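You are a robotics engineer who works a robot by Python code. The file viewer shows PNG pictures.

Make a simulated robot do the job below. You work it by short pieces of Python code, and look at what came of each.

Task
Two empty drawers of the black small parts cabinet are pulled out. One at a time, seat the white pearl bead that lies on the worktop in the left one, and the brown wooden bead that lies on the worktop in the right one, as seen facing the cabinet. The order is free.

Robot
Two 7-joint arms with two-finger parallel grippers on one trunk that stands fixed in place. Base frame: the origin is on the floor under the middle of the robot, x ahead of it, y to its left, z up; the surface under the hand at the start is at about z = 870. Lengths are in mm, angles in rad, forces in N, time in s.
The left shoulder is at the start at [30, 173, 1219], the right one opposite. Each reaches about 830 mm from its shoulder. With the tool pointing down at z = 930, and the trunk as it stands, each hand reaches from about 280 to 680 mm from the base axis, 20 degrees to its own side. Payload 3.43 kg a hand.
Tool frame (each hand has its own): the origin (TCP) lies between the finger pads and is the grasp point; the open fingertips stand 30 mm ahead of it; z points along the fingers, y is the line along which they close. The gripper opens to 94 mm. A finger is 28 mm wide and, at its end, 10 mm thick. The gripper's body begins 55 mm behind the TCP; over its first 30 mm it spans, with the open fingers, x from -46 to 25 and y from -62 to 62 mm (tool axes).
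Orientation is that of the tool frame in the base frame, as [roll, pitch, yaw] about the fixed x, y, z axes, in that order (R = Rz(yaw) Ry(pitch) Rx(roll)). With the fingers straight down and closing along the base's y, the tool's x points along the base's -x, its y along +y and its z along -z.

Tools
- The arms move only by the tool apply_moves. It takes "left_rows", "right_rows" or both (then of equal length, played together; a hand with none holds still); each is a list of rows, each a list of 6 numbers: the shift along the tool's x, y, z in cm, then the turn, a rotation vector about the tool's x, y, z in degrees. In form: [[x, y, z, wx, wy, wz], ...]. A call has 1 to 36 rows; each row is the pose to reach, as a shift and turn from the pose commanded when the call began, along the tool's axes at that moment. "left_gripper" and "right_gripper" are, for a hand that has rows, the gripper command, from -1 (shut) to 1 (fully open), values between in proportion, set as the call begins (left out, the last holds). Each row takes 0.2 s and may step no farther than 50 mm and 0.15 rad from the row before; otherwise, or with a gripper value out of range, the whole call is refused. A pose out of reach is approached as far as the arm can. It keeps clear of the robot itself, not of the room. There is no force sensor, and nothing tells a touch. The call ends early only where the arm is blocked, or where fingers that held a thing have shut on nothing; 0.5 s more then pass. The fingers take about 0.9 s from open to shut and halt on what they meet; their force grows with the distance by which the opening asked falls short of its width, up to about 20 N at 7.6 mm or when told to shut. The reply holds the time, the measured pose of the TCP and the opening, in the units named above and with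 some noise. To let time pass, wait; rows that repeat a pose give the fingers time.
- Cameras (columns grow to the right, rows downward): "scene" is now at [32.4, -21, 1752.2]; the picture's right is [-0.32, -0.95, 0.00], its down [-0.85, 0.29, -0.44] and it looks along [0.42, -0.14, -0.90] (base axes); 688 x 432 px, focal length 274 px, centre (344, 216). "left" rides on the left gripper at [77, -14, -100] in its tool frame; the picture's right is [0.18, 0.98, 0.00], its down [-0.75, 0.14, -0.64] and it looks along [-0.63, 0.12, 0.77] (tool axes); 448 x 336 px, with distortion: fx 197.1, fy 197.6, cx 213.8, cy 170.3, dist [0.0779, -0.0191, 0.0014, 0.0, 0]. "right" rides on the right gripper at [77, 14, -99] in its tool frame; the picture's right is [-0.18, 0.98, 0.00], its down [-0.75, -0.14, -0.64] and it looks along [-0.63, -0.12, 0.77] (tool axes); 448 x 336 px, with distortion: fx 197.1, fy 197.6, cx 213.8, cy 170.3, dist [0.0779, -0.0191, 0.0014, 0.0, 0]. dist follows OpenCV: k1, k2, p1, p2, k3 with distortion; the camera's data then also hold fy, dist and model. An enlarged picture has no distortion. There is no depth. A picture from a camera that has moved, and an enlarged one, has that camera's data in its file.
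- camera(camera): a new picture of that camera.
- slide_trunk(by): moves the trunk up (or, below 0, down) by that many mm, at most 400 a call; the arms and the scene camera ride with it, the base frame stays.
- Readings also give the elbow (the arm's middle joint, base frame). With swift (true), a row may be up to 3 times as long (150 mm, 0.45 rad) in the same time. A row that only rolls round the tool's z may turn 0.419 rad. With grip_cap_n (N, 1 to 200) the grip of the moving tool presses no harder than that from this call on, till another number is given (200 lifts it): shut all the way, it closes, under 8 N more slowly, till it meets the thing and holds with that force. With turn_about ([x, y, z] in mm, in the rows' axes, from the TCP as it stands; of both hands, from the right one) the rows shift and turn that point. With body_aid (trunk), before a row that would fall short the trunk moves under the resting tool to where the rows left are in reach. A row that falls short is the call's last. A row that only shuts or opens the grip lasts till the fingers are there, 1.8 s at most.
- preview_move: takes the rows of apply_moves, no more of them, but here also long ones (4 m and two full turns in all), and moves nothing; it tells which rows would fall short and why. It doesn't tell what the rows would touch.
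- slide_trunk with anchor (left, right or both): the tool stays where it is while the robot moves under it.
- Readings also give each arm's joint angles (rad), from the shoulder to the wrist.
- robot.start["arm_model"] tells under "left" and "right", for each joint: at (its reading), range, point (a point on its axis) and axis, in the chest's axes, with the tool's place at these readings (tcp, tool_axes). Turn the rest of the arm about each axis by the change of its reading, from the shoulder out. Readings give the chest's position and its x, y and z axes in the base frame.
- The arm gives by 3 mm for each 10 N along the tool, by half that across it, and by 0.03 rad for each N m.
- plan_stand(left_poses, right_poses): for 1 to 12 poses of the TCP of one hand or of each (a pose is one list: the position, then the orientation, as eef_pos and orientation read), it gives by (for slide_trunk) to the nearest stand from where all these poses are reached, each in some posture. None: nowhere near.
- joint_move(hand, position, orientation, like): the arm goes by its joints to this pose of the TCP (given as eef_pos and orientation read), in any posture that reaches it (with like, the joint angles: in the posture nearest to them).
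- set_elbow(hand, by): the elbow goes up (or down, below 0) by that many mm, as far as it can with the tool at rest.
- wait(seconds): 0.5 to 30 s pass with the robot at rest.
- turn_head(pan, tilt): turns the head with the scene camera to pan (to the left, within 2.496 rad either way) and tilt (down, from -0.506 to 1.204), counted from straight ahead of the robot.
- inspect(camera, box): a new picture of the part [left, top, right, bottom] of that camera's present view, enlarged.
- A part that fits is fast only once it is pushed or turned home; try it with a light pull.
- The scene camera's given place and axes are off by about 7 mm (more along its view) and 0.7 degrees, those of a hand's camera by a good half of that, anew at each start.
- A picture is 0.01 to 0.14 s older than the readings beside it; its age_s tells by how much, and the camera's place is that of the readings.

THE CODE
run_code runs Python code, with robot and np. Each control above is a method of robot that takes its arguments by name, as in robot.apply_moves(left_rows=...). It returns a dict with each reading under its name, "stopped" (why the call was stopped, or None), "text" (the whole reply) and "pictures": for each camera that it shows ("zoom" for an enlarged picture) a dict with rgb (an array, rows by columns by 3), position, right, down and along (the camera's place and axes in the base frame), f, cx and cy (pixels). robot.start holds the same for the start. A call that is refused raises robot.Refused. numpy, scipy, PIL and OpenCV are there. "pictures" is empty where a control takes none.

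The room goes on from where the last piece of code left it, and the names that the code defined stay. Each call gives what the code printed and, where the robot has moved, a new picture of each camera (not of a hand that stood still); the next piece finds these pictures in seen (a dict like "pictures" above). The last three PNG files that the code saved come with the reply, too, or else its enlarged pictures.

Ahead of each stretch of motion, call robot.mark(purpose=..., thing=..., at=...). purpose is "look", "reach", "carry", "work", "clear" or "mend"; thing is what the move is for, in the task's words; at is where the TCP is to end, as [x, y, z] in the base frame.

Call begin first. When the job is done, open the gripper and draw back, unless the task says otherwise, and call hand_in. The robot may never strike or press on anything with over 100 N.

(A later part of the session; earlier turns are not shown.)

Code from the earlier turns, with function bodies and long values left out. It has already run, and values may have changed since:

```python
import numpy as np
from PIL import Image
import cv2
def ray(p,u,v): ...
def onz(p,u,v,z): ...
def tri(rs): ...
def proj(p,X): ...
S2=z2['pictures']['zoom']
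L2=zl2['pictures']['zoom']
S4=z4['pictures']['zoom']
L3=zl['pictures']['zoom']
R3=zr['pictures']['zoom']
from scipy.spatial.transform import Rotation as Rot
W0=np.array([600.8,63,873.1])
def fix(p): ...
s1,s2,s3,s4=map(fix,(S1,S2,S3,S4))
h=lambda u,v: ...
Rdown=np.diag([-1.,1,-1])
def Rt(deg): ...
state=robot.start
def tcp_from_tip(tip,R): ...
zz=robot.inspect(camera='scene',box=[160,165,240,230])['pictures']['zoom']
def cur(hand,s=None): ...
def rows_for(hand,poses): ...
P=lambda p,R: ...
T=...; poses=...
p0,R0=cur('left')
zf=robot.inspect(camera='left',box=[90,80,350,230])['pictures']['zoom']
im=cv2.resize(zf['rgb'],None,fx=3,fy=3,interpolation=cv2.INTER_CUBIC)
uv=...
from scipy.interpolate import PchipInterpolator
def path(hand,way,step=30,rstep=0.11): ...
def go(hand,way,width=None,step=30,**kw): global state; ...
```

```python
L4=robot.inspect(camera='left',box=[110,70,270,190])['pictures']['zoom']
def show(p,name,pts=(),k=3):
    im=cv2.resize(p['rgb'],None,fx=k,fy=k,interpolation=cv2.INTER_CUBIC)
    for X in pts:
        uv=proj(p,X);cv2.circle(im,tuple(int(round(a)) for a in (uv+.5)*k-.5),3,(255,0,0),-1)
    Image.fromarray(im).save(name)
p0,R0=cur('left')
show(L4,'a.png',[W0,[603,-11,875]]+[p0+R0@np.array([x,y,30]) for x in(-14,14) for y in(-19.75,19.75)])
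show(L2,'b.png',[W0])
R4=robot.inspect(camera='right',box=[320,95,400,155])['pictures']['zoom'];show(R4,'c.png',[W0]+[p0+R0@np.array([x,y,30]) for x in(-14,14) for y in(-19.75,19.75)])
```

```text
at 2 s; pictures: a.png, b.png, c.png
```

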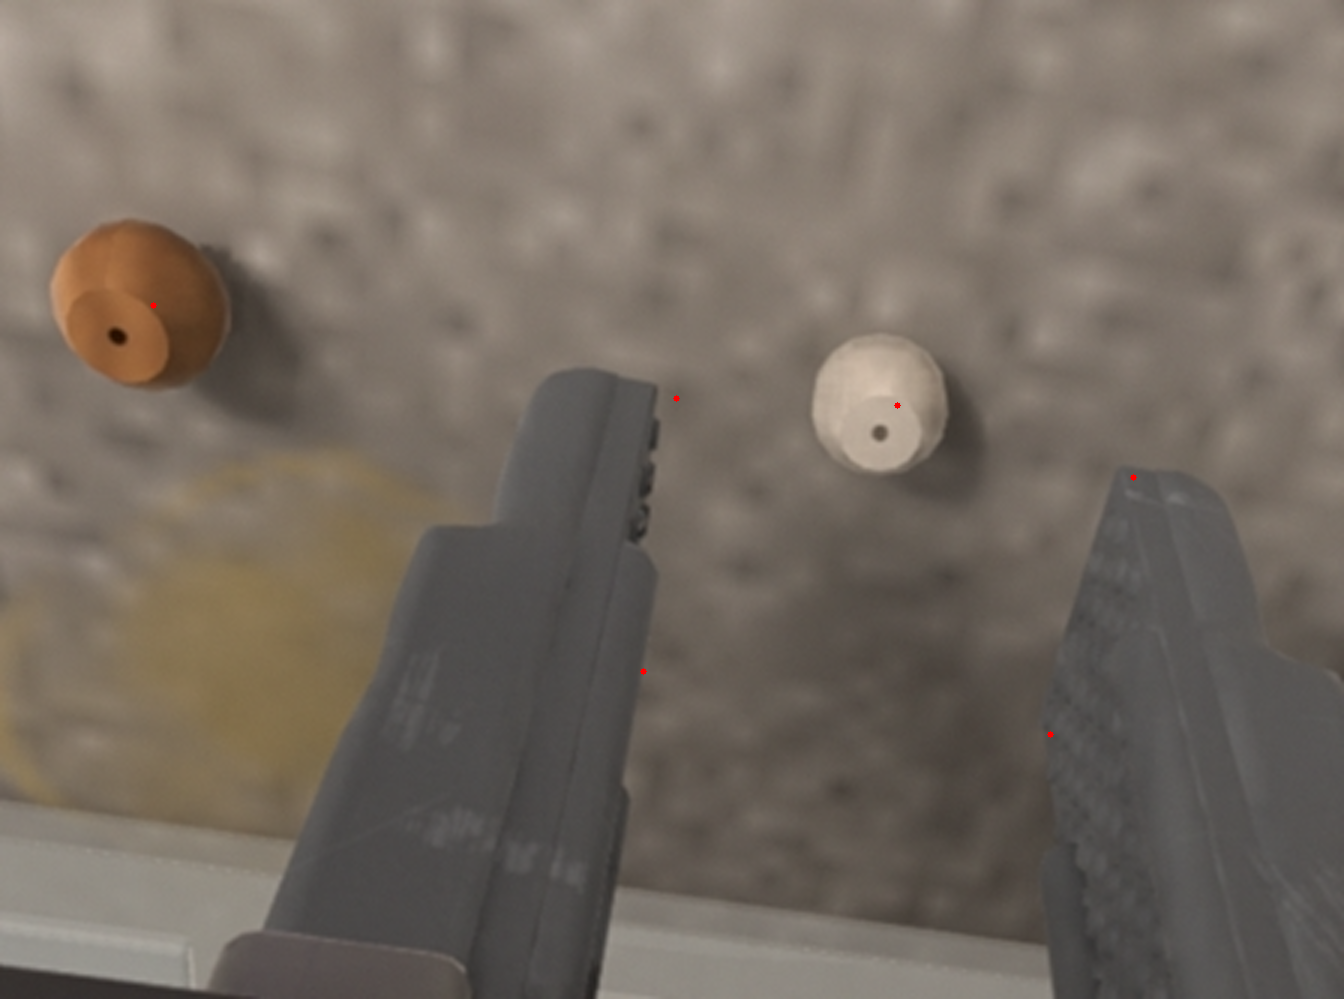

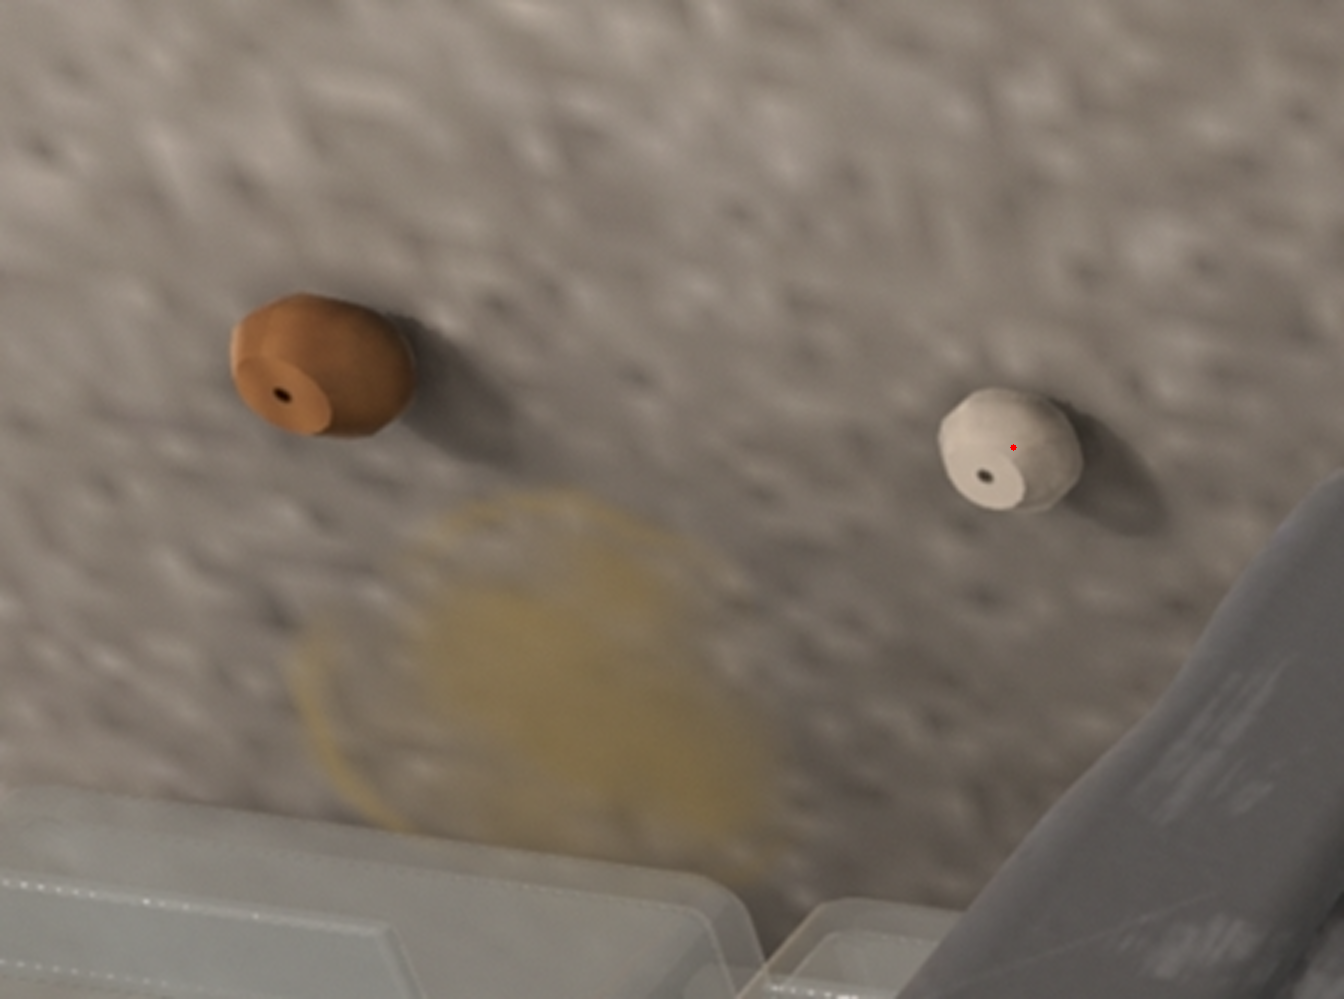

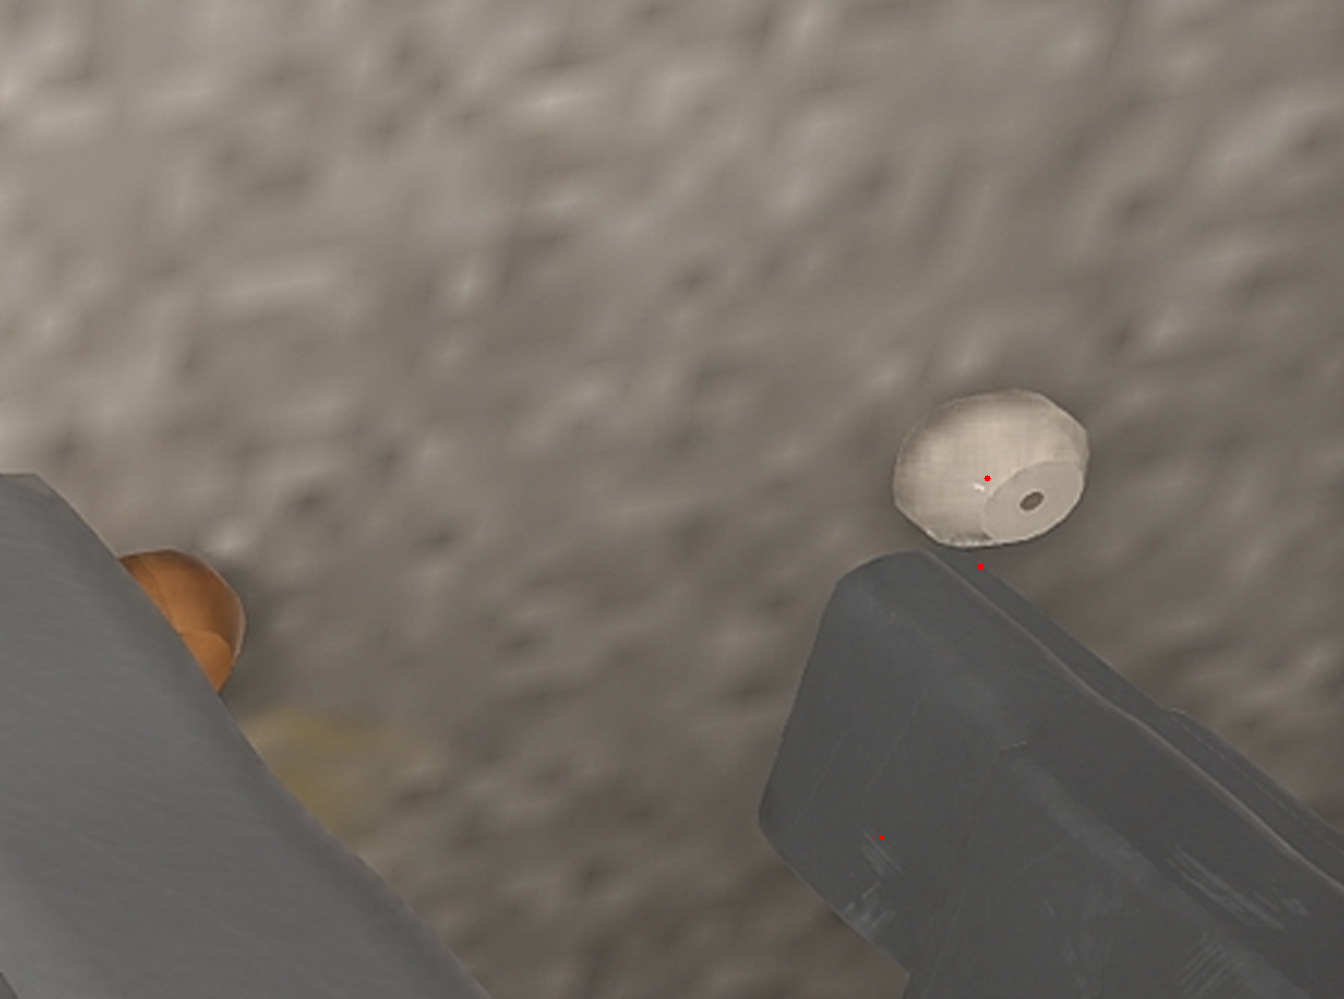

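```python
t3=lambda u,v:((u+.5)/3-.5,(v+.5)/3-.5)
for n,a,b,c in(('W hole',(880,433),(985,476),(1031,500)),('W c',(880,404),(1010,451),(991,469))):
    rs=[ray(L4,*t3(*a)),ray(L2,*t3(*b)),ray(R4,*t3(*c))]
    print(n,tri(rs),tri(rs[:2]),tri([rs[0],rs[2]]),sep='\n  ')
for n,a,b in(('B hole',(117,336),(282,395)),('B c',(141,304),(322,365))):
    print(n,tri([ray(L4,*t3(*a)),ray(L2,*t3(*b))]))
print('dia',136/3/L4['f']*((W0-L4['position'])@L4['along']))
```

```text
W hole
  (array([600.68393363,  62.32035123, 879.5543712 ]), [np.float64(1.143328047828869), np.float64(0.7479999228339119), np.float64(1.0879268183458919)])
  (array([602.37871733,  61.51121121, 877.39374227]), [np.float64(0.26331363660148505), np.float64(0.2633136366016467)])
  (array([599.1399501 ,  61.17731658, 881.72316633]), [np.float64(0.7843856227298298), np.float64(0.7843856227297894)])
W c
  (array([600.56526085,  62.32851649, 873.48727651]), [np.float64(1.1324869855139013), np.float64(0.7933519141456337), np.float64(1.0392298412445053)])
  (array([602.21673105,  61.52231762, 871.27205156]), [np.float64(0.3508599713891605), np.float64(0.35085997138901226)])
  (array([598.99788777,  61.16605795, 875.72191699]), [np.float64(0.716864634670624), np.float64(0.7168646346704911)])
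B hole (array([604.44823536, -12.67738041, 880.47016329]), [np.float64(0.2605371485904512), np.float64(0.2605371485903123)])
B c (array([604.07363042, -12.6338298 , 873.60266188]), [np.float64(0.25073056474396643), np.float64(0.2507305647438882)])
dia 14.062109736211024
at 2 s; pictures: none, as the robot has not moved
```

```python
robot.mark(purpose='reach',thing='white pearl bead',at=[603,62.5,900])
go('left',[([603,62.5,900],Rdown)],step=14)
L5=robot.inspect(camera='left',box=[160,100,270,182])['pictures']['zoom']
p0,R0=cur('left');tips=[p0+R0@np.array([x,y,30]) for x in(-14,14) for y in(-19.75,19.75)]
show(L5,'a.png',[W0]+tips)
R5=robot.inspect(camera='right',box=[340,90,420,150])['pictures']['zoom'];show(R5,'b.png',[W0]+tips)
```

```text
time_s: 3.7
left_eef_pos: [602.8, 63.0, 899.6]
left_orientation: [3.14, -0.002, 3.141]
left_grip_width: 39.5
left_joint angles: [-0.138, 1.415, -0.065, 0.84, -0.347, 0.963, 0.337]
left_elbow: [353.0, 135.9, 1246.7]
right_eef_pos: [484.1, -173.3, 1063.6]
right_orientation: [-3.141, 0.001, -3.141]
right_grip_width: 94.3
right_joint angles: [-0.122, 0.651, -0.117, 1.728, -0.389, 0.815, 0.304]
right_elbow: [251.7, -234.0, 1446.4]
left joints allow a turn about the tool's z of: [3.491, -2.967]
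trunk travel left (down, up): [-336.0, 74.0]
chest position: [0.1, -1.0, 1219.8]
chest axes: [[1.0, 0.0, 0.0001], [0.0, 1.0, 0.0], [-0.0001, 0.0, 1.0]]
head pan, tilt: [-0.325, 1.114]
at 4 s; pictures: scene, left, a.png, b.png
```

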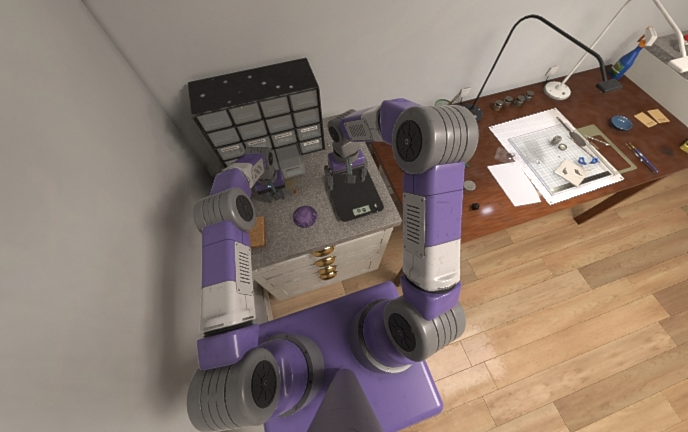

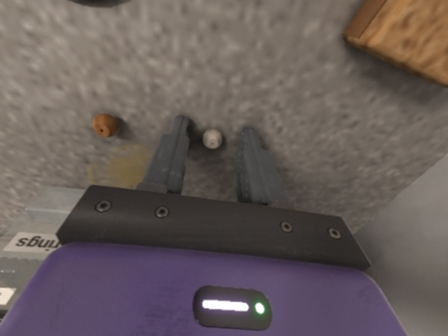

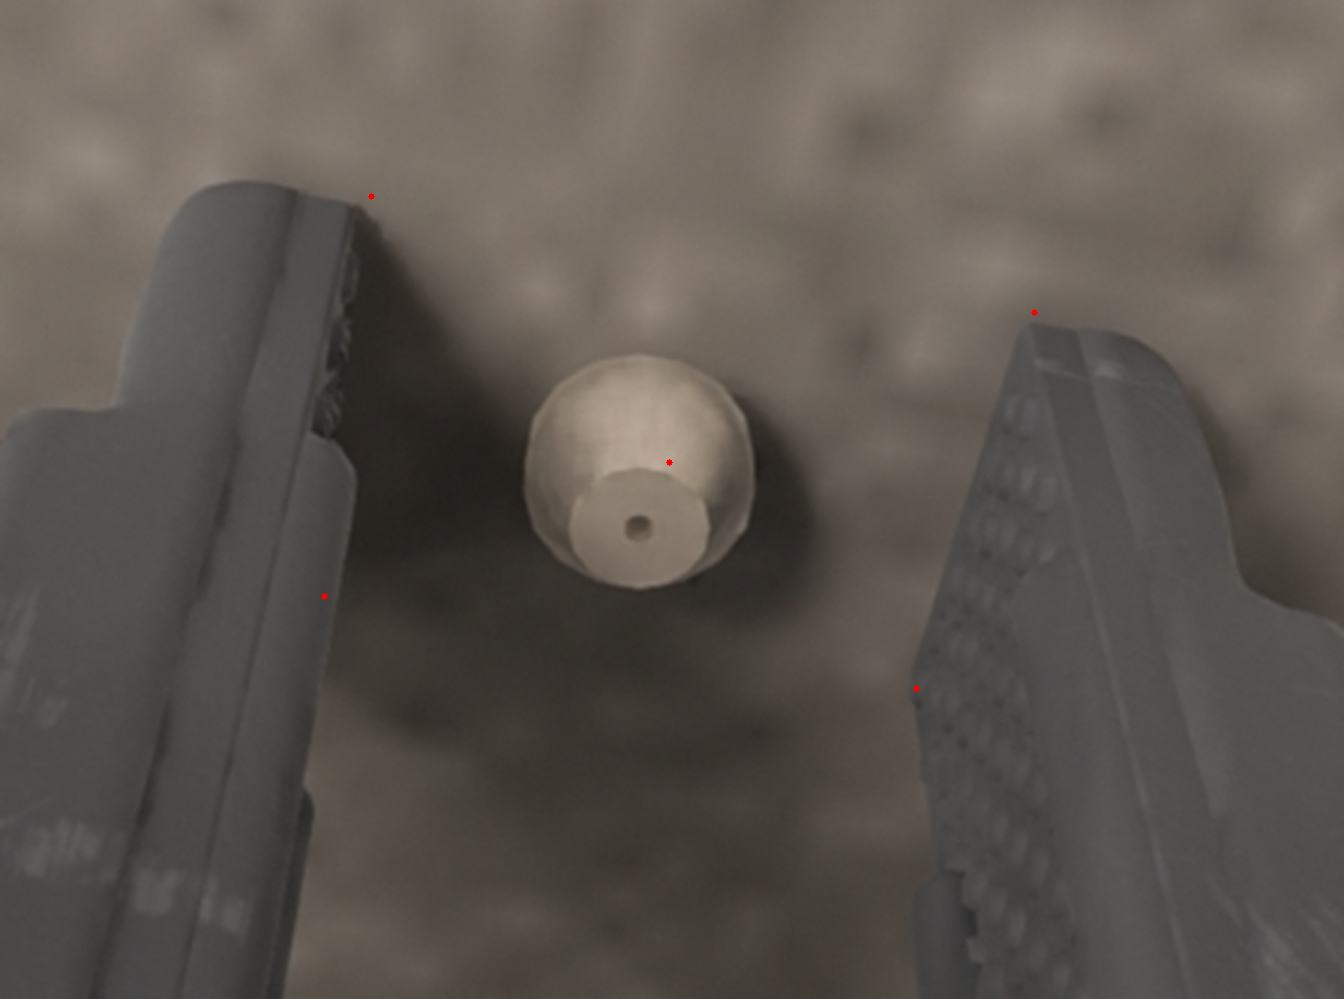

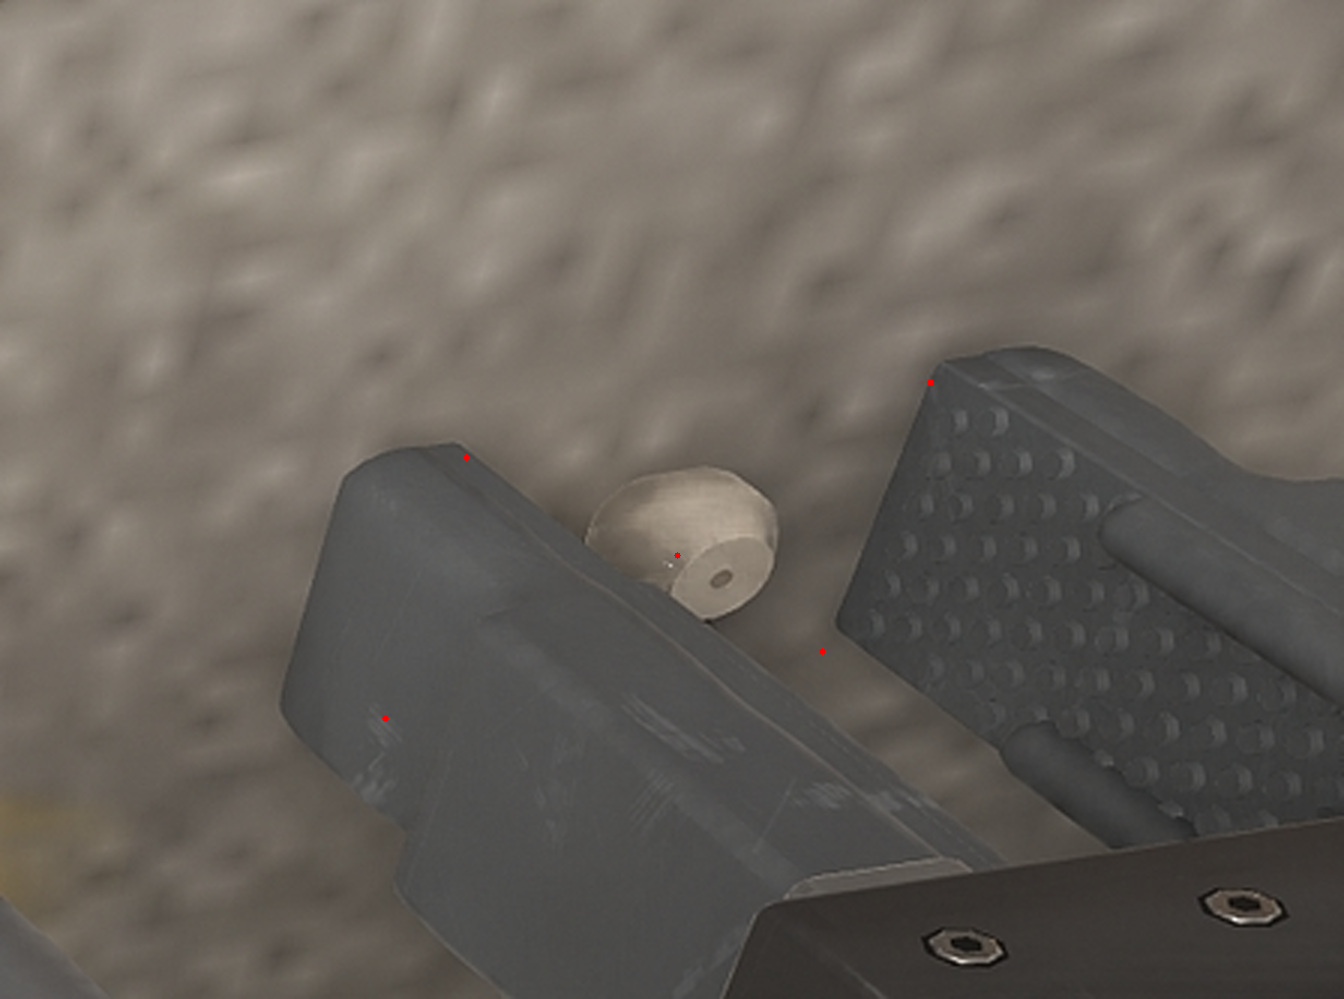

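```python
print('corner+',tri([ray(L5,*t3(1029,324)),ray(R5,*t3(941,363))]),tips[3])
print('corner-',tri([ray(L5,*t3(354,208)),ray(R5,*t3(457,443))]),tips[2])
print('hole',tri([ray(L5,*t3(638,527)),ray(R5,*t3(721,579))]))
def grip(hand,width,**kw):
    global state
    state=robot.apply_moves(**{hand+'_rows':[[0]*6],hand+'_gripper':width/47-1},**kw);print(state['text'])
robot.mark(purpose='reach',thing='white pearl bead',at=[603,63,900])
grip('left',0,grip_cap_n=10)
L6=robot.inspect(camera='left',box=[160,100,270,182])['pictures']['zoom']
```

```text
corner+ (array([587.91669828,  82.70899514, 870.32809317]), [np.float64(1.2221846273490091), np.float64(1.2221846273489982)]) [588.7518267   82.80608372 869.65955286]
corner- (array([588.70791018,  42.60902185, 869.03762394]), [np.float64(1.0813186299364606), np.float64(1.081318629936441)]) [588.7282911   43.30614083 869.5966432 ]
hole (array([599.1211764 ,  61.0802449 , 882.10084257]), [np.float64(0.8066938220321208), np.float64(0.8066938220320264)])
time_s: 5.5
left_eef_pos: [602.5, 63.2, 899.6]
left_orientation: [3.14, 0.0, 3.141]
left_grip_width: 13.4
left_joint angles: [-0.138, 1.41, -0.066, 0.848, -0.347, 0.956, 0.339]
left_elbow: [348.3, 139.6, 1249.3]
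right_eef_pos: [484.2, -173.3, 1063.5]
right_orientation: [-3.141, 0.001, -3.141]
right_grip_width: 94.3
right_joint angles: [-0.122, 0.651, -0.117, 1.728, -0.387, 0.815, 0.304]
right_elbow: [251.7, -234.0, 1446.4]
left joints allow a turn about the tool's z of: [3.491, -2.967]
trunk travel left (down, up): [-336.0, 74.0]
chest position: [0.3, -1.0, 1219.8]
chest axes: [[1.0, 0.0, 0.0], [0.0, 1.0, 0.0], [0.0, 0.0, 1.0]]
head pan, tilt: [-0.325, 1.114]
at 6 s; pictures: scene, left, 036_zoom.png
```

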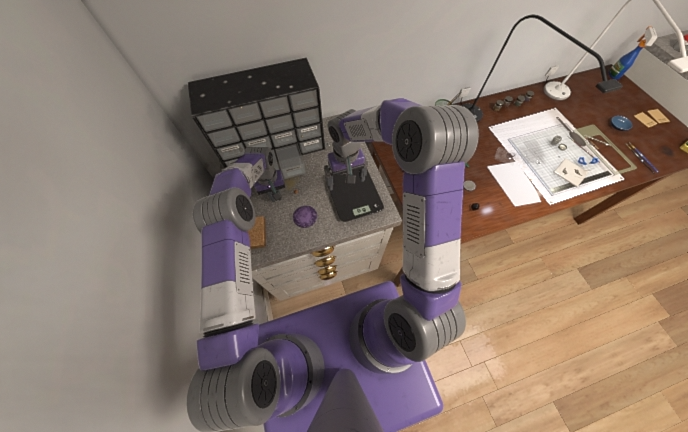

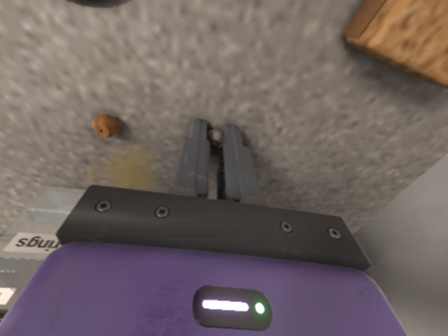

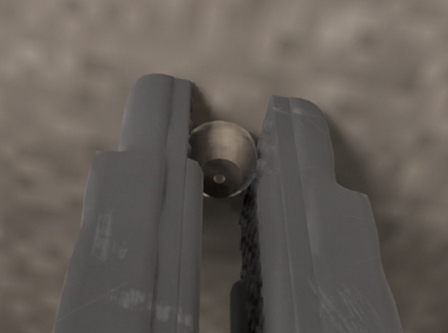

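```python
def tp(tip,T): return (tcp_from_tip(tip,Rt(T)),Rt(T))
robot.mark(purpose='carry',thing='white pearl bead',at=list(tp([726,68,890],27)[0]))
go('left',[tp([605,63,915],3),tp([635,65,968],16),tp([700,68,960],27)],step=30)
p0,R0=cur('left')
L7=robot.inspect(camera='left',box=[100,40,340,220])['pictures']['zoom']
box=[[x,y,z] for x in(671,767) for y in(26,111) for z in(876,938)]
show(L7,'a.png',box)
R7=robot.inspect(camera='right',box=[330,130,448,230])['pictures']['zoom'];show(R7,'b.png',box,2)
```

```text
time_s: 7.5
left_eef_pos: [686.8, 68.5, 988.8]
left_orientation: [-3.134, 0.47, -3.14]
left_grip_width: 13.4
left_joint angles: [-0.227, 1.227, -0.185, 1.023, -0.45, 0.522, 0.466]
left_elbow: [339.4, 139.9, 1311.3]
right_eef_pos: [484.3, -173.2, 1063.5]
right_orientation: [-3.141, 0.001, -3.141]
right_grip_width: 94.3
right_joint angles: [-0.122, 0.651, -0.117, 1.728, -0.389, 0.815, 0.304]
right_elbow: [251.7, -234.0, 1446.4]
left joints allow a turn about the tool's z of: [3.84, -3.316]
trunk travel left (down, up): [-336.0, 74.0]
chest position: [0.3, -0.9, 1219.8]
chest axes: [[1.0, 0.0, 0.0], [0.0, 1.0, -0.0001], [0.0, 0.0001, 1.0]]
head pan, tilt: [-0.325, 1.114]
at 8 s; pictures: scene, left, a.png, b.png
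```

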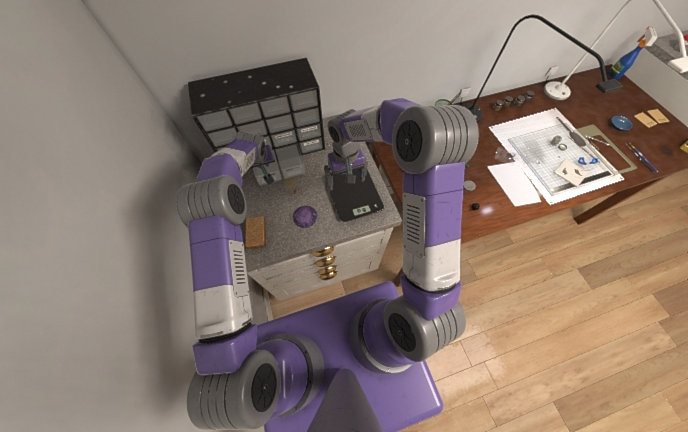

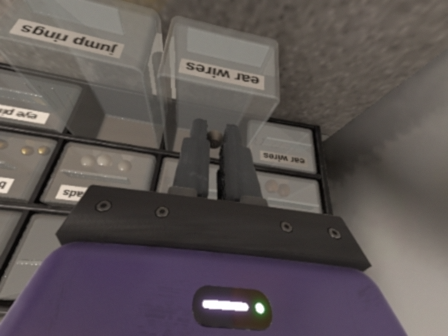

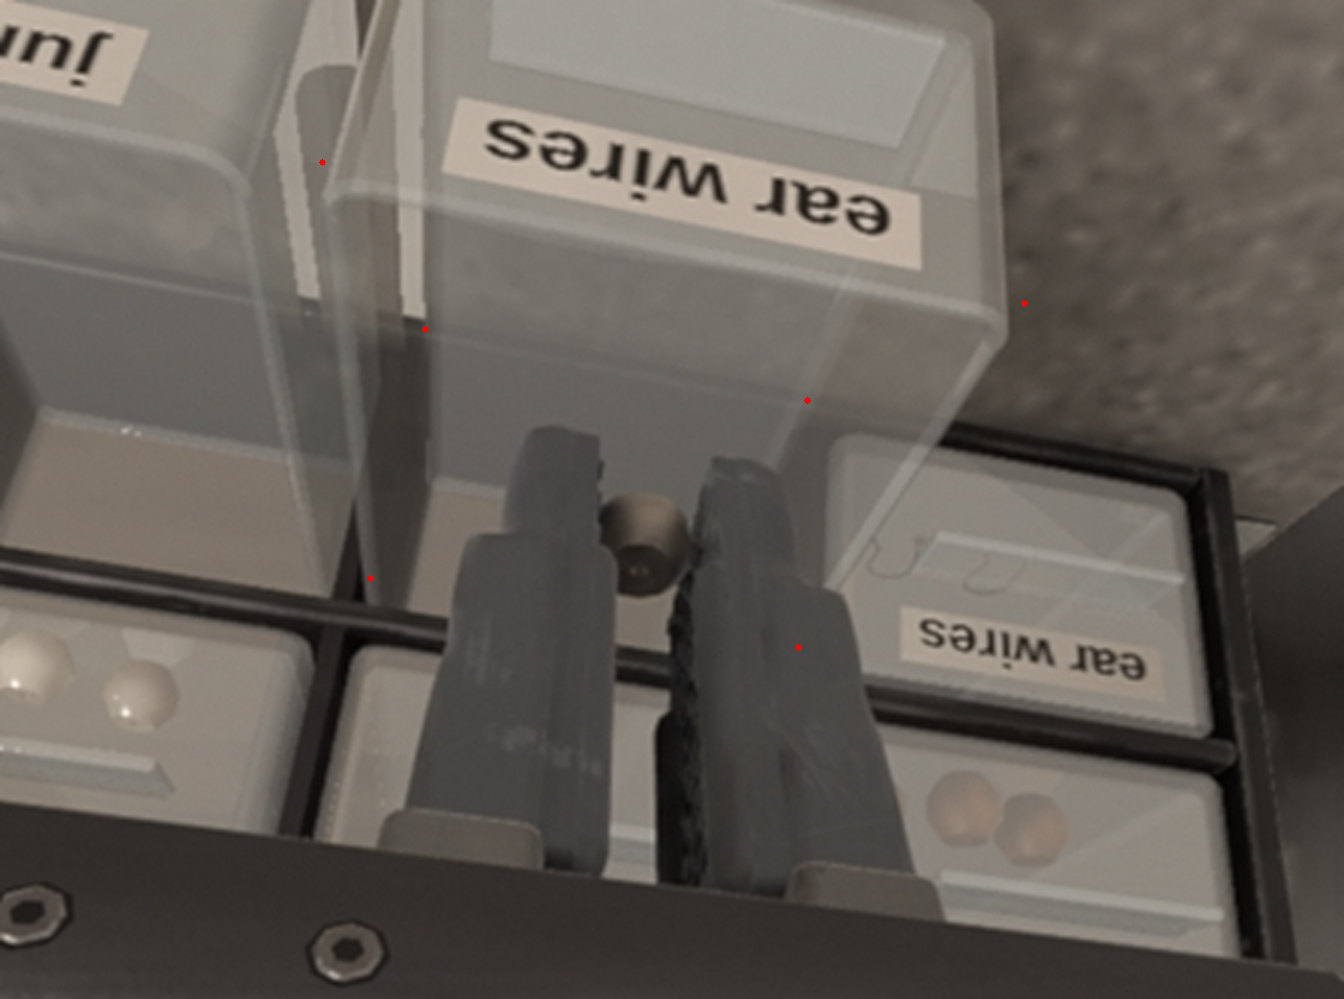

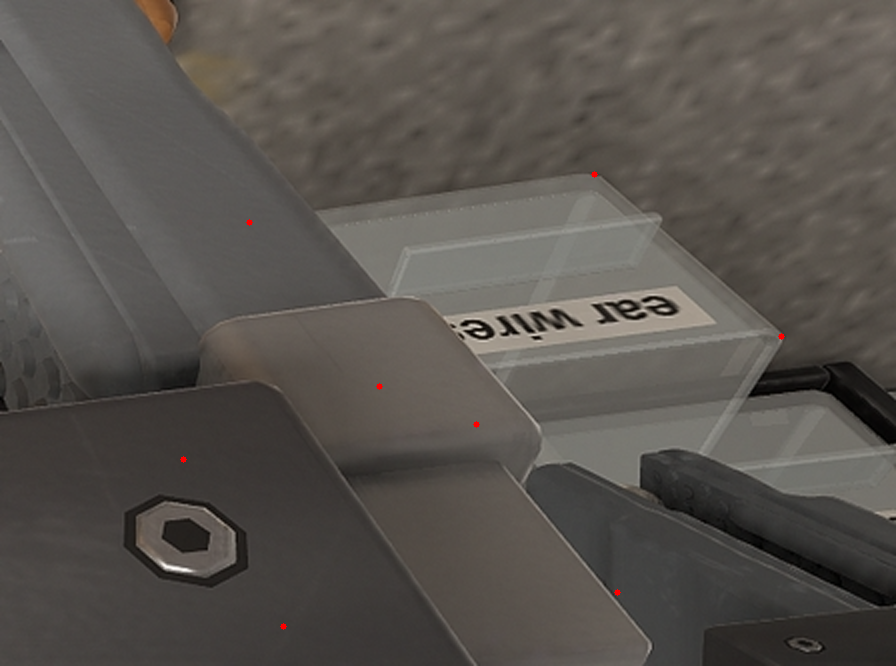

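```python
L8=robot.inspect(camera='left',box=[130,0,300,120])['pictures']['zoom'];show(L8,'a.png',box)
print('label TL',tri([ray(L7,*t3(920,269)),ray(R3,*h(697,286))]))
print('label BL',tri([ray(L7,*t3(920,197)),ray(R3,*h(653,245))]))
print('rim corner',tri([ray(L7,*t3(1003,325)),ray(R3,*h(768,300))]))
print('R label TL',tri([ray(L7,*t3(122,104)),ray(L3,*h(327,276))]))
print('shut label BR',tri([ray(L7,*t3(902,606)),ray(R3,*h(648,521))]))
print('frame corner',tri([ray(L7,*t3(1198,468)),ray(R3,*h(815,335))]))
print('floor back',tri([ray(L7,*t3(435,482)),ray(s4,*h(640,200))]),tri([ray(L7,*t3(45,410)),ray(s4,*h(1040,97))]))
print('floor back R-left',tri([ray(L3,*h(368,463)),ray(s4,*h(712,185))]))
for T,x in((27,728),(24,726),(22,724)):
    p,R=tp([x,68,886],T)
    print(T,[(p+R@np.array(q)).round(0) for q in([14,0,30],[14,0,-36],[25,0,-55],[-46,0,-55])],robot.preview_move(left_rows=rows_for('left',[(p,R)]))['text'])
```

```text
label TL (array([668.03909282,  97.37109838, 936.64869443]), [np.float64(1.7483884909253367), np.float64(1.7483884909253093)])
label BL (array([668.7278216 ,  98.00645666, 923.5719993 ]), [np.float64(1.9707114294926587), np.float64(1.9707114294927377)])
rim corner (array([670.68945638, 108.98134814, 940.22804955]), [np.float64(1.6689518789698636), np.float64(1.668951878969937)])
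R label TL (array([670.64467281,   2.6579608 , 934.26186017]), [np.float64(1.022294296382349), np.float64(1.0222942963827542)])
shut label BR (array([761.23490415, 130.80777351, 926.86687916]), [np.float64(1.0854874874907436), np.float64(1.085487487491014)])
frame corner (array([756.62964835, 198.68169891, 880.96378535]), [np.float64(2.0371602699556024), np.float64(2.0371602699556925)])
floor back (array([806.7422141 ,  29.38374508, 886.89424709]), [np.float64(0.5435344380072618), np.float64(0.543534438007236)]) (array([813.72066079, -66.06726975, 879.87264684]), [np.float64(1.1480046437968274), np.float64(1.1480046437965488)])
floor back R-left (array([730.24599485,   5.35390413, 953.46318988]), [np.float64(12.294988536654312), np.float64(12.294988536654353)])
27 [array([716.,  68., 880.]), array([686.,  68., 938.]), array([667.,  68., 950.]), array([730.,  68., 983.])] every row is in reach
24 [array([713.,  68., 880.]), array([686.,  68., 941.]), array([669.,  68., 953.]), array([733.,  68., 982.])] every row is in reach
22 [array([711.,  68., 881.]), array([686.,  68., 942.]), array([669.,  68., 955.]), array([735.,  68., 982.])] every row is in reach
at 8 s; pictures: scene, a.png
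```

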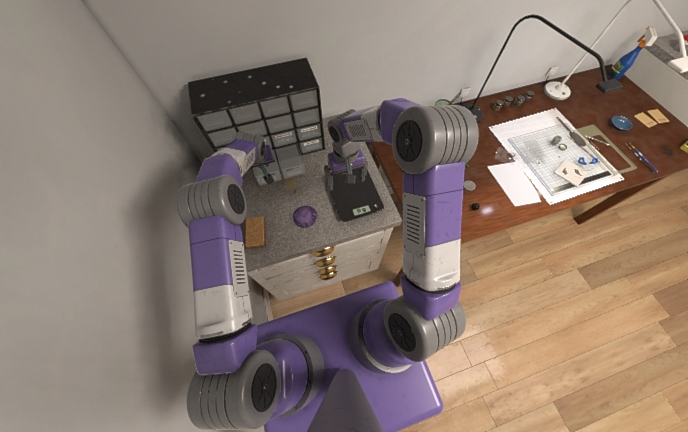

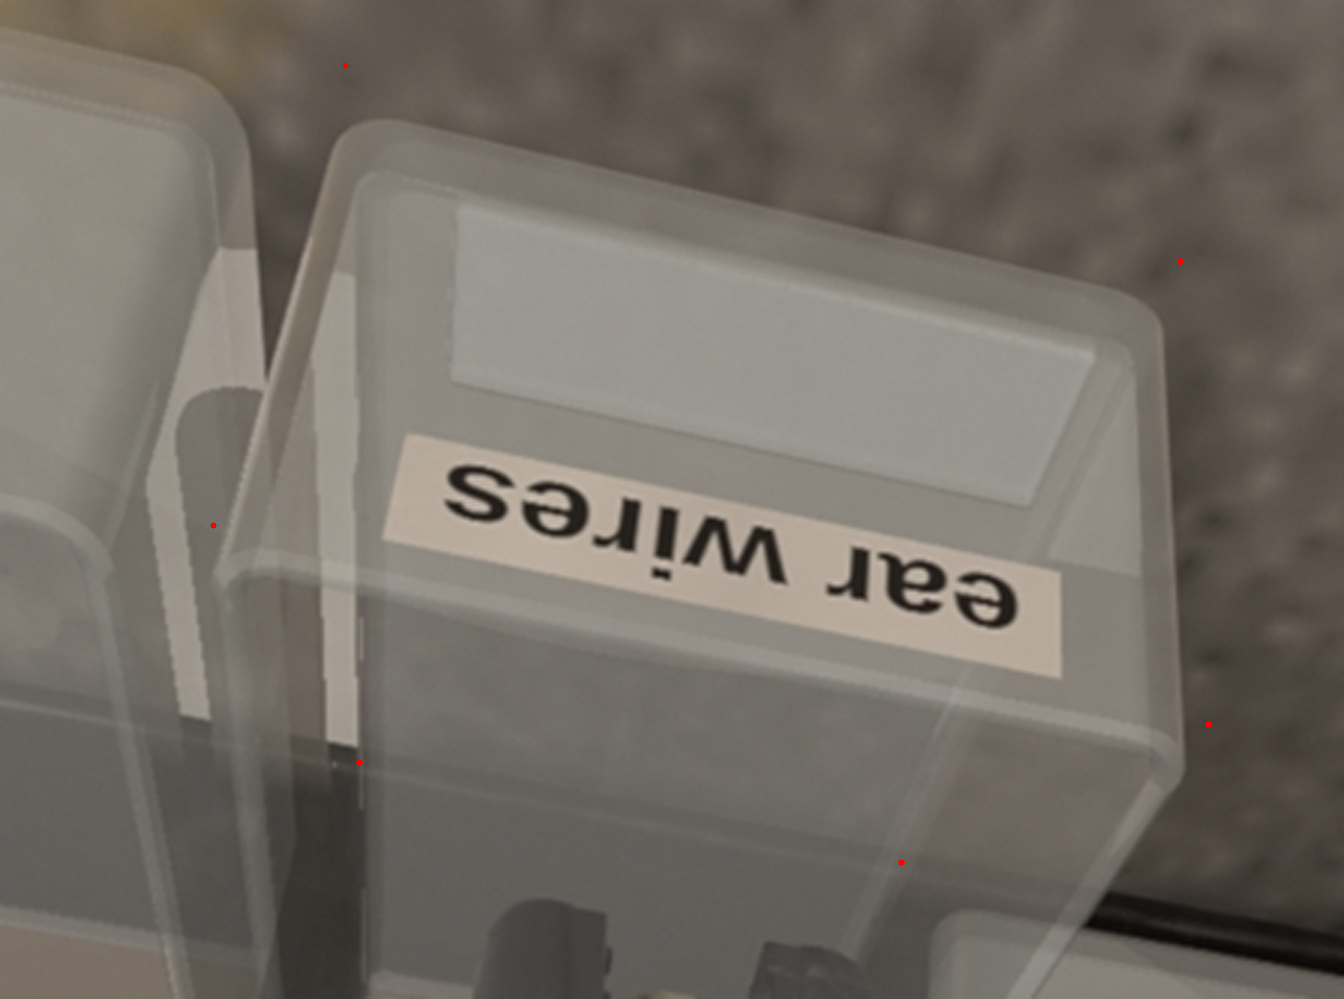

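```python
from scipy.optimize import least_squares
obs={
'Wh':[('l',L4,t3(880,433)),('l',L2,t3(985,476)),('r',R4,t3(1031,500)),('l',L5,t3(638,527)),('r',R5,t3(721,579)),('s',S2,(322.3,357))],
'Bh':[('l',L4,t3(117,336)),('l',L2,t3(282,395)),('s',S2,(433,321))],
'LTL':[('l',L7,t3(920,269)),('l',L8,t3(1060,678)),('r',R3,h(697,286)),('s',S4,h(396,635))],
'LBL':[('l',L7,t3(920,197)),('l',L8,t3(1060,574)),('r',R3,h(653,245)),('s',S4,h(413,669))],
'LTR':[('l',L7,t3(443,170)),('l',L8,t3(384,538)),('s',S4,h(676,562))],
'LBR':[('l',L7,t3(459,98)),('l',L8,t3(408,434)),('s',S4,h(688,596))],
'RTL':[('l',L7,t3(122,104)),('l',L3,h(327,276)),('s',S4,h(847,515))],
'RBL':[('l',L7,t3(149,30)),('l',L3,h(363,238)),('s',S4,h(859,550))],
'RTR':[('l',L3,h(36,236)),('s',S4,h(1116,445))],
'RBR':[('l',L3,h(80,202)),('s',S4,h(1125,479))],
'c+':[('l',L5,t3(1029,324)),('r',R5,t3(941,363))],
'c-':[('l',L5,t3(354,208)),('r',R5,t3(457,443))]}
known={'c+':tips[3]+[0,.4,0],'c-':tips[2]-[0,.4,0]}
names=list(obs);ci={'l':0,'r':1,'s':2}
def corr(p,c):
    A=np.c_[p['right'],p['down'],p['along']];B=A@Rot.from_rotvec(c[3:]).as_matrix()
    q=dict(p);q['position']=p['position']+A@c[:3];q['right'],q['down'],q['along']=B.T;return q
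def res(x):
    C=x[:18].reshape(3,6);X=dict(zip(names,x[18:].reshape(-1,3)));r=[]
    for n in names:
        for c,p,uv in obs[n]:
            o,d=ray(corr(p,C[ci[c]]),*uv);r+=list(np.cross(X[n]-o,d)/.5)
    for n in known:r+=list((X[n]-known[n])/.6)
    r+=list((C/np.array([[2,2,3,.005,.005,.005]]*2+[[4,4,6,.009,.009,.009]])).ravel())
    for a,b in(('LTL','LTR'),('LTL','RTL'),('RTL','RTR'),('LBL','RBR')):r.append((X[a][2]-X[b][2])/.4)
    r.append((X['Wh'][2]-881.6)/.7)
    return np.array(r)
x0=np.r_[np.zeros(18),np.concatenate([tri([ray(p,*uv) for c,p,uv in obs[n]])[0] for n in names])]
sol=least_squares(res,x0,x_scale='jac');C=sol.x[:18].reshape(3,6);X=dict(zip(names,sol.x[18:].reshape(-1,3)))
np.set_printoptions(precision=3,suppress=True)
print(sol.cost,C);[print(n,X[n]) for n in names]
def onx(p,uv,x):
    o,d=ray(p,*uv);return o+d*(x-o[0])/d[0]
xf=np.mean([X[n][0] for n in('LTL','LBL','LTR','LBR')])+.3
l8=corr(L8,C[0]);r3=corr(R3,C[1]);s4=corr(S4,C[2])
print('bottom',onx(l8,t3(750,204),xf),onx(r3,h(400,139),xf),onx(s4,h(600,744),xf))
print('floor line',onx(l8,t3(420,180),xf+2),onx(r3,h(400,157),xf+2))
print('rim',onx(l8,t3(700,635),xf),onx(r3,h(600,312),xf))
```

```text
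9.035675313566818 [[ 0.261  0.952 -4.704  0.003  0.002 -0.002]
 [-0.398  0.655 -0.613 -0.002  0.     0.001]
 [-0.601 -0.055 -9.949  0.004 -0.007 -0.003]]
Wh [600.006  61.769 881.578]
Bh [602.091 -12.383 884.543]
LTL [668.469  98.358 936.222]
LBL [668.047  98.244 924.143]
LTR [668.289  38.937 936.208]
LBR [668.311  39.015 923.751]
RTL [668.505   1.983 936.235]
RBL [668.718   1.651 922.992]
RTR [667.837 -57.221 936.328]
RBR [667.835 -57.349 924.198]
c+ [588.627  83.59  869.765]
c- [588.791  42.524 869.641]
bottom [668.579  66.463 881.791] [668.579  73.667 880.089] [668.579  68.734 880.233]
floor line [670.579  34.403 886.554] [670.579  72.038 884.037]
rim [668.579  66.321 939.824] [668.579  78.046 939.753]
at 8 s; pictures: none, as the robot has not moved
```

```python
tgt=tp([720,68.6,892.2],22)
robot.mark(purpose='carry',thing='white pearl bead',at=list(tgt[0]))
go('left',[tgt],step=18)
p0,R0=cur('left');print('corner',p0+R0@np.array([14,0,30]))
L9=robot.inspect(camera='left',box=[110,60,330,225])['pictures']['zoom'];show(L9,'a.png')
R9=robot.inspect(camera='right',box=[330,130,448,230])['pictures']['zoom'];show(R9,'b.png',(),2)
```

```text
time_s: 9.3
left_eef_pos: [707.6, 70.5, 918.0]
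left_orientation: [3.138, 0.389, 3.139]
left_grip_width: 13.4
left_joint angles: [-0.124, 1.571, -0.101, 0.476, -0.405, 0.777, 0.318]
left_elbow: [348.4, 128.3, 1194.1]
right_eef_pos: [484.3, -173.5, 1063.5]
right_orientation: [-3.141, 0.001, -3.141]
right_grip_width: 94.3
right_joint angles: [-0.122, 0.651, -0.117, 1.728, -0.387, 0.815, 0.304]
right_elbow: [251.7, -234.0, 1446.4]
left joints allow a turn about the tool's z of: [3.491, -2.793]
trunk travel left (down, up): [-336.0, 74.0]
chest position: [0.3, -1.1, 1219.8]
chest axes: [[1.0, 0.0, 0.0], [0.0, 1.0, 0.0001], [0.0, -0.0001, 1.0]]
head pan, tilt: [-0.325, 1.114]
corner [706.024  70.612 884.932]
at 9 s; pictures: scene, left, a.png, b.png
```

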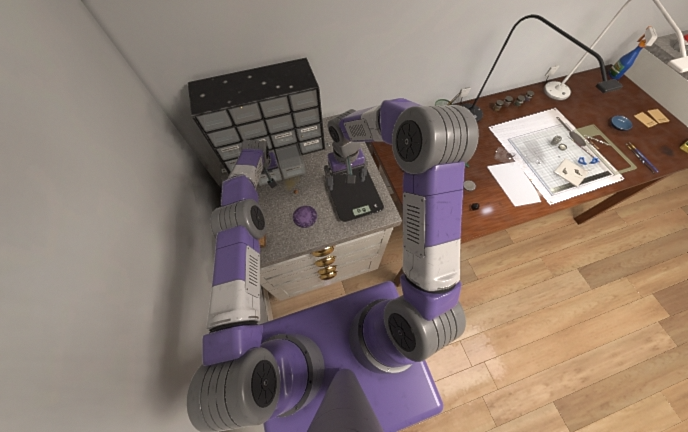

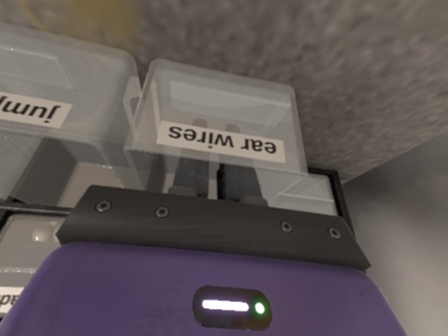

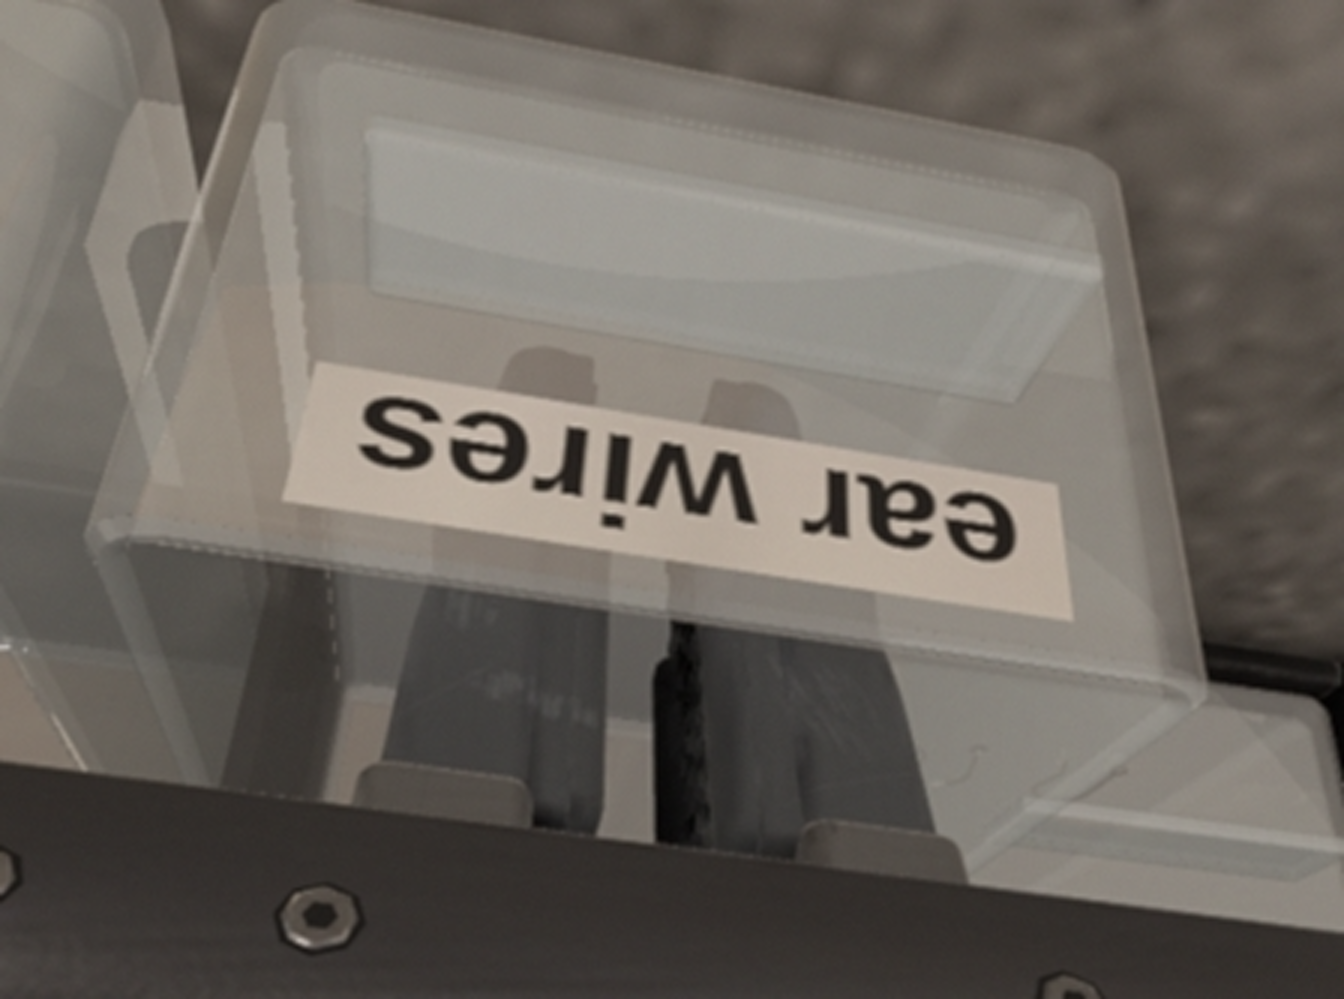

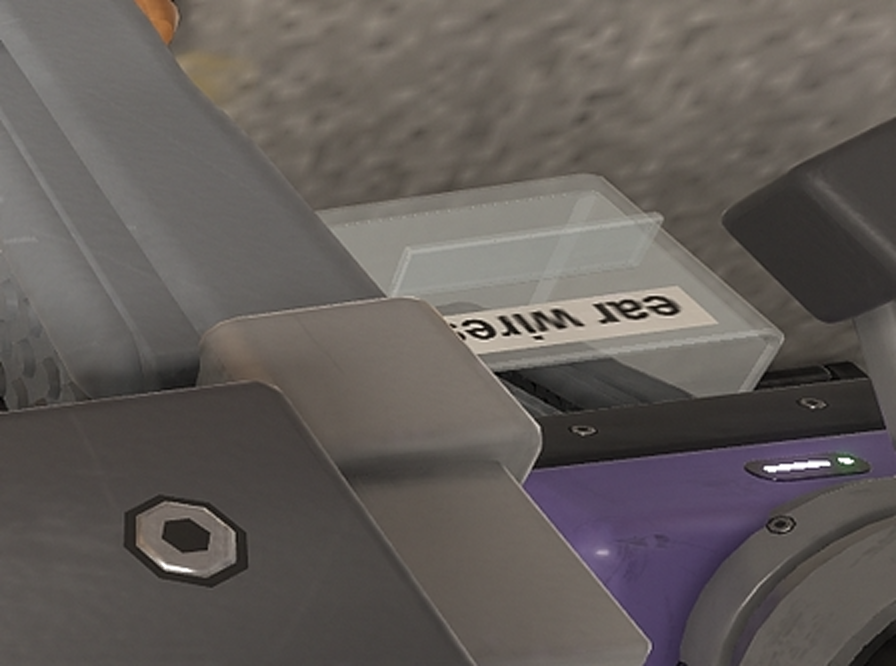

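```python
robot.mark(purpose='clear',thing='white pearl bead',at=[535,200,1060])
grip('left',25)
go('left',[tp([697,69,962],22),tp([665,85,1000],19),([535,200,1060],Rt(10))],step=30)
S5=robot.inspect(camera='scene',box=[240,135,320,210])['pictures']['zoom'];show(S5,'a.png',(),2)
```

```text
time_s: 10.0
left_eef_pos: [707.5, 70.7, 918.2]
left_orientation: [3.138, 0.389, 3.139]
left_grip_width: 25.3
left_joint angles: [-0.124, 1.571, -0.103, 0.478, -0.405, 0.777, 0.318]
left_elbow: [348.3, 126.0, 1198.9]
right_eef_pos: [484.2, -173.3, 1063.5]
right_orientation: [-3.141, 0.001, -3.141]
right_grip_width: 94.3
right_joint angles: [-0.122, 0.651, -0.117, 1.728, -0.387, 0.815, 0.304]
right_elbow: [251.7, -234.0, 1446.4]
left joints allow a turn about the tool's z of: [3.491, -2.793]
trunk travel left (down, up): [-336.0, 74.0]
chest position: [0.3, -1.0, 1219.8]
chest axes: [[1.0, 0.0, 0.0], [0.0, 1.0, 0.0], [0.0, 0.0, 1.0]]
head pan, tilt: [-0.325, 1.114]
time_s: 13.4
left_eef_pos: [537.1, 198.1, 1062.7]
left_orientation: [-3.139, 0.178, -3.137]
left_grip_width: 25.3
left_joint angles: [-0.068, 0.684, -0.119, 1.649, -0.438, 0.667, 0.281]
left_elbow: [261.3, 244.1, 1440.3]
right_eef_pos: [484.0, -173.4, 1063.6]
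right_orientation: [-3.141, 0.001, -3.141]
right_grip_width: 94.3
right_joint angles: [-0.122, 0.651, -0.117, 1.728, -0.387, 0.815, 0.304]
right_elbow: [251.7, -234.0, 1446.4]
left joints allow a turn about the tool's z of: [3.665, -3.84]
trunk travel left (down, up): [-336.0, 74.0]
chest position: [-0.0, -1.1, 1219.7]
chest axes: [[1.0, 0.0, 0.0002], [0.0, 1.0, 0.0], [-0.0002, 0.0, 1.0]]
head pan, tilt: [-0.325, 1.114]
at 13 s; pictures: scene, left, a.png
```

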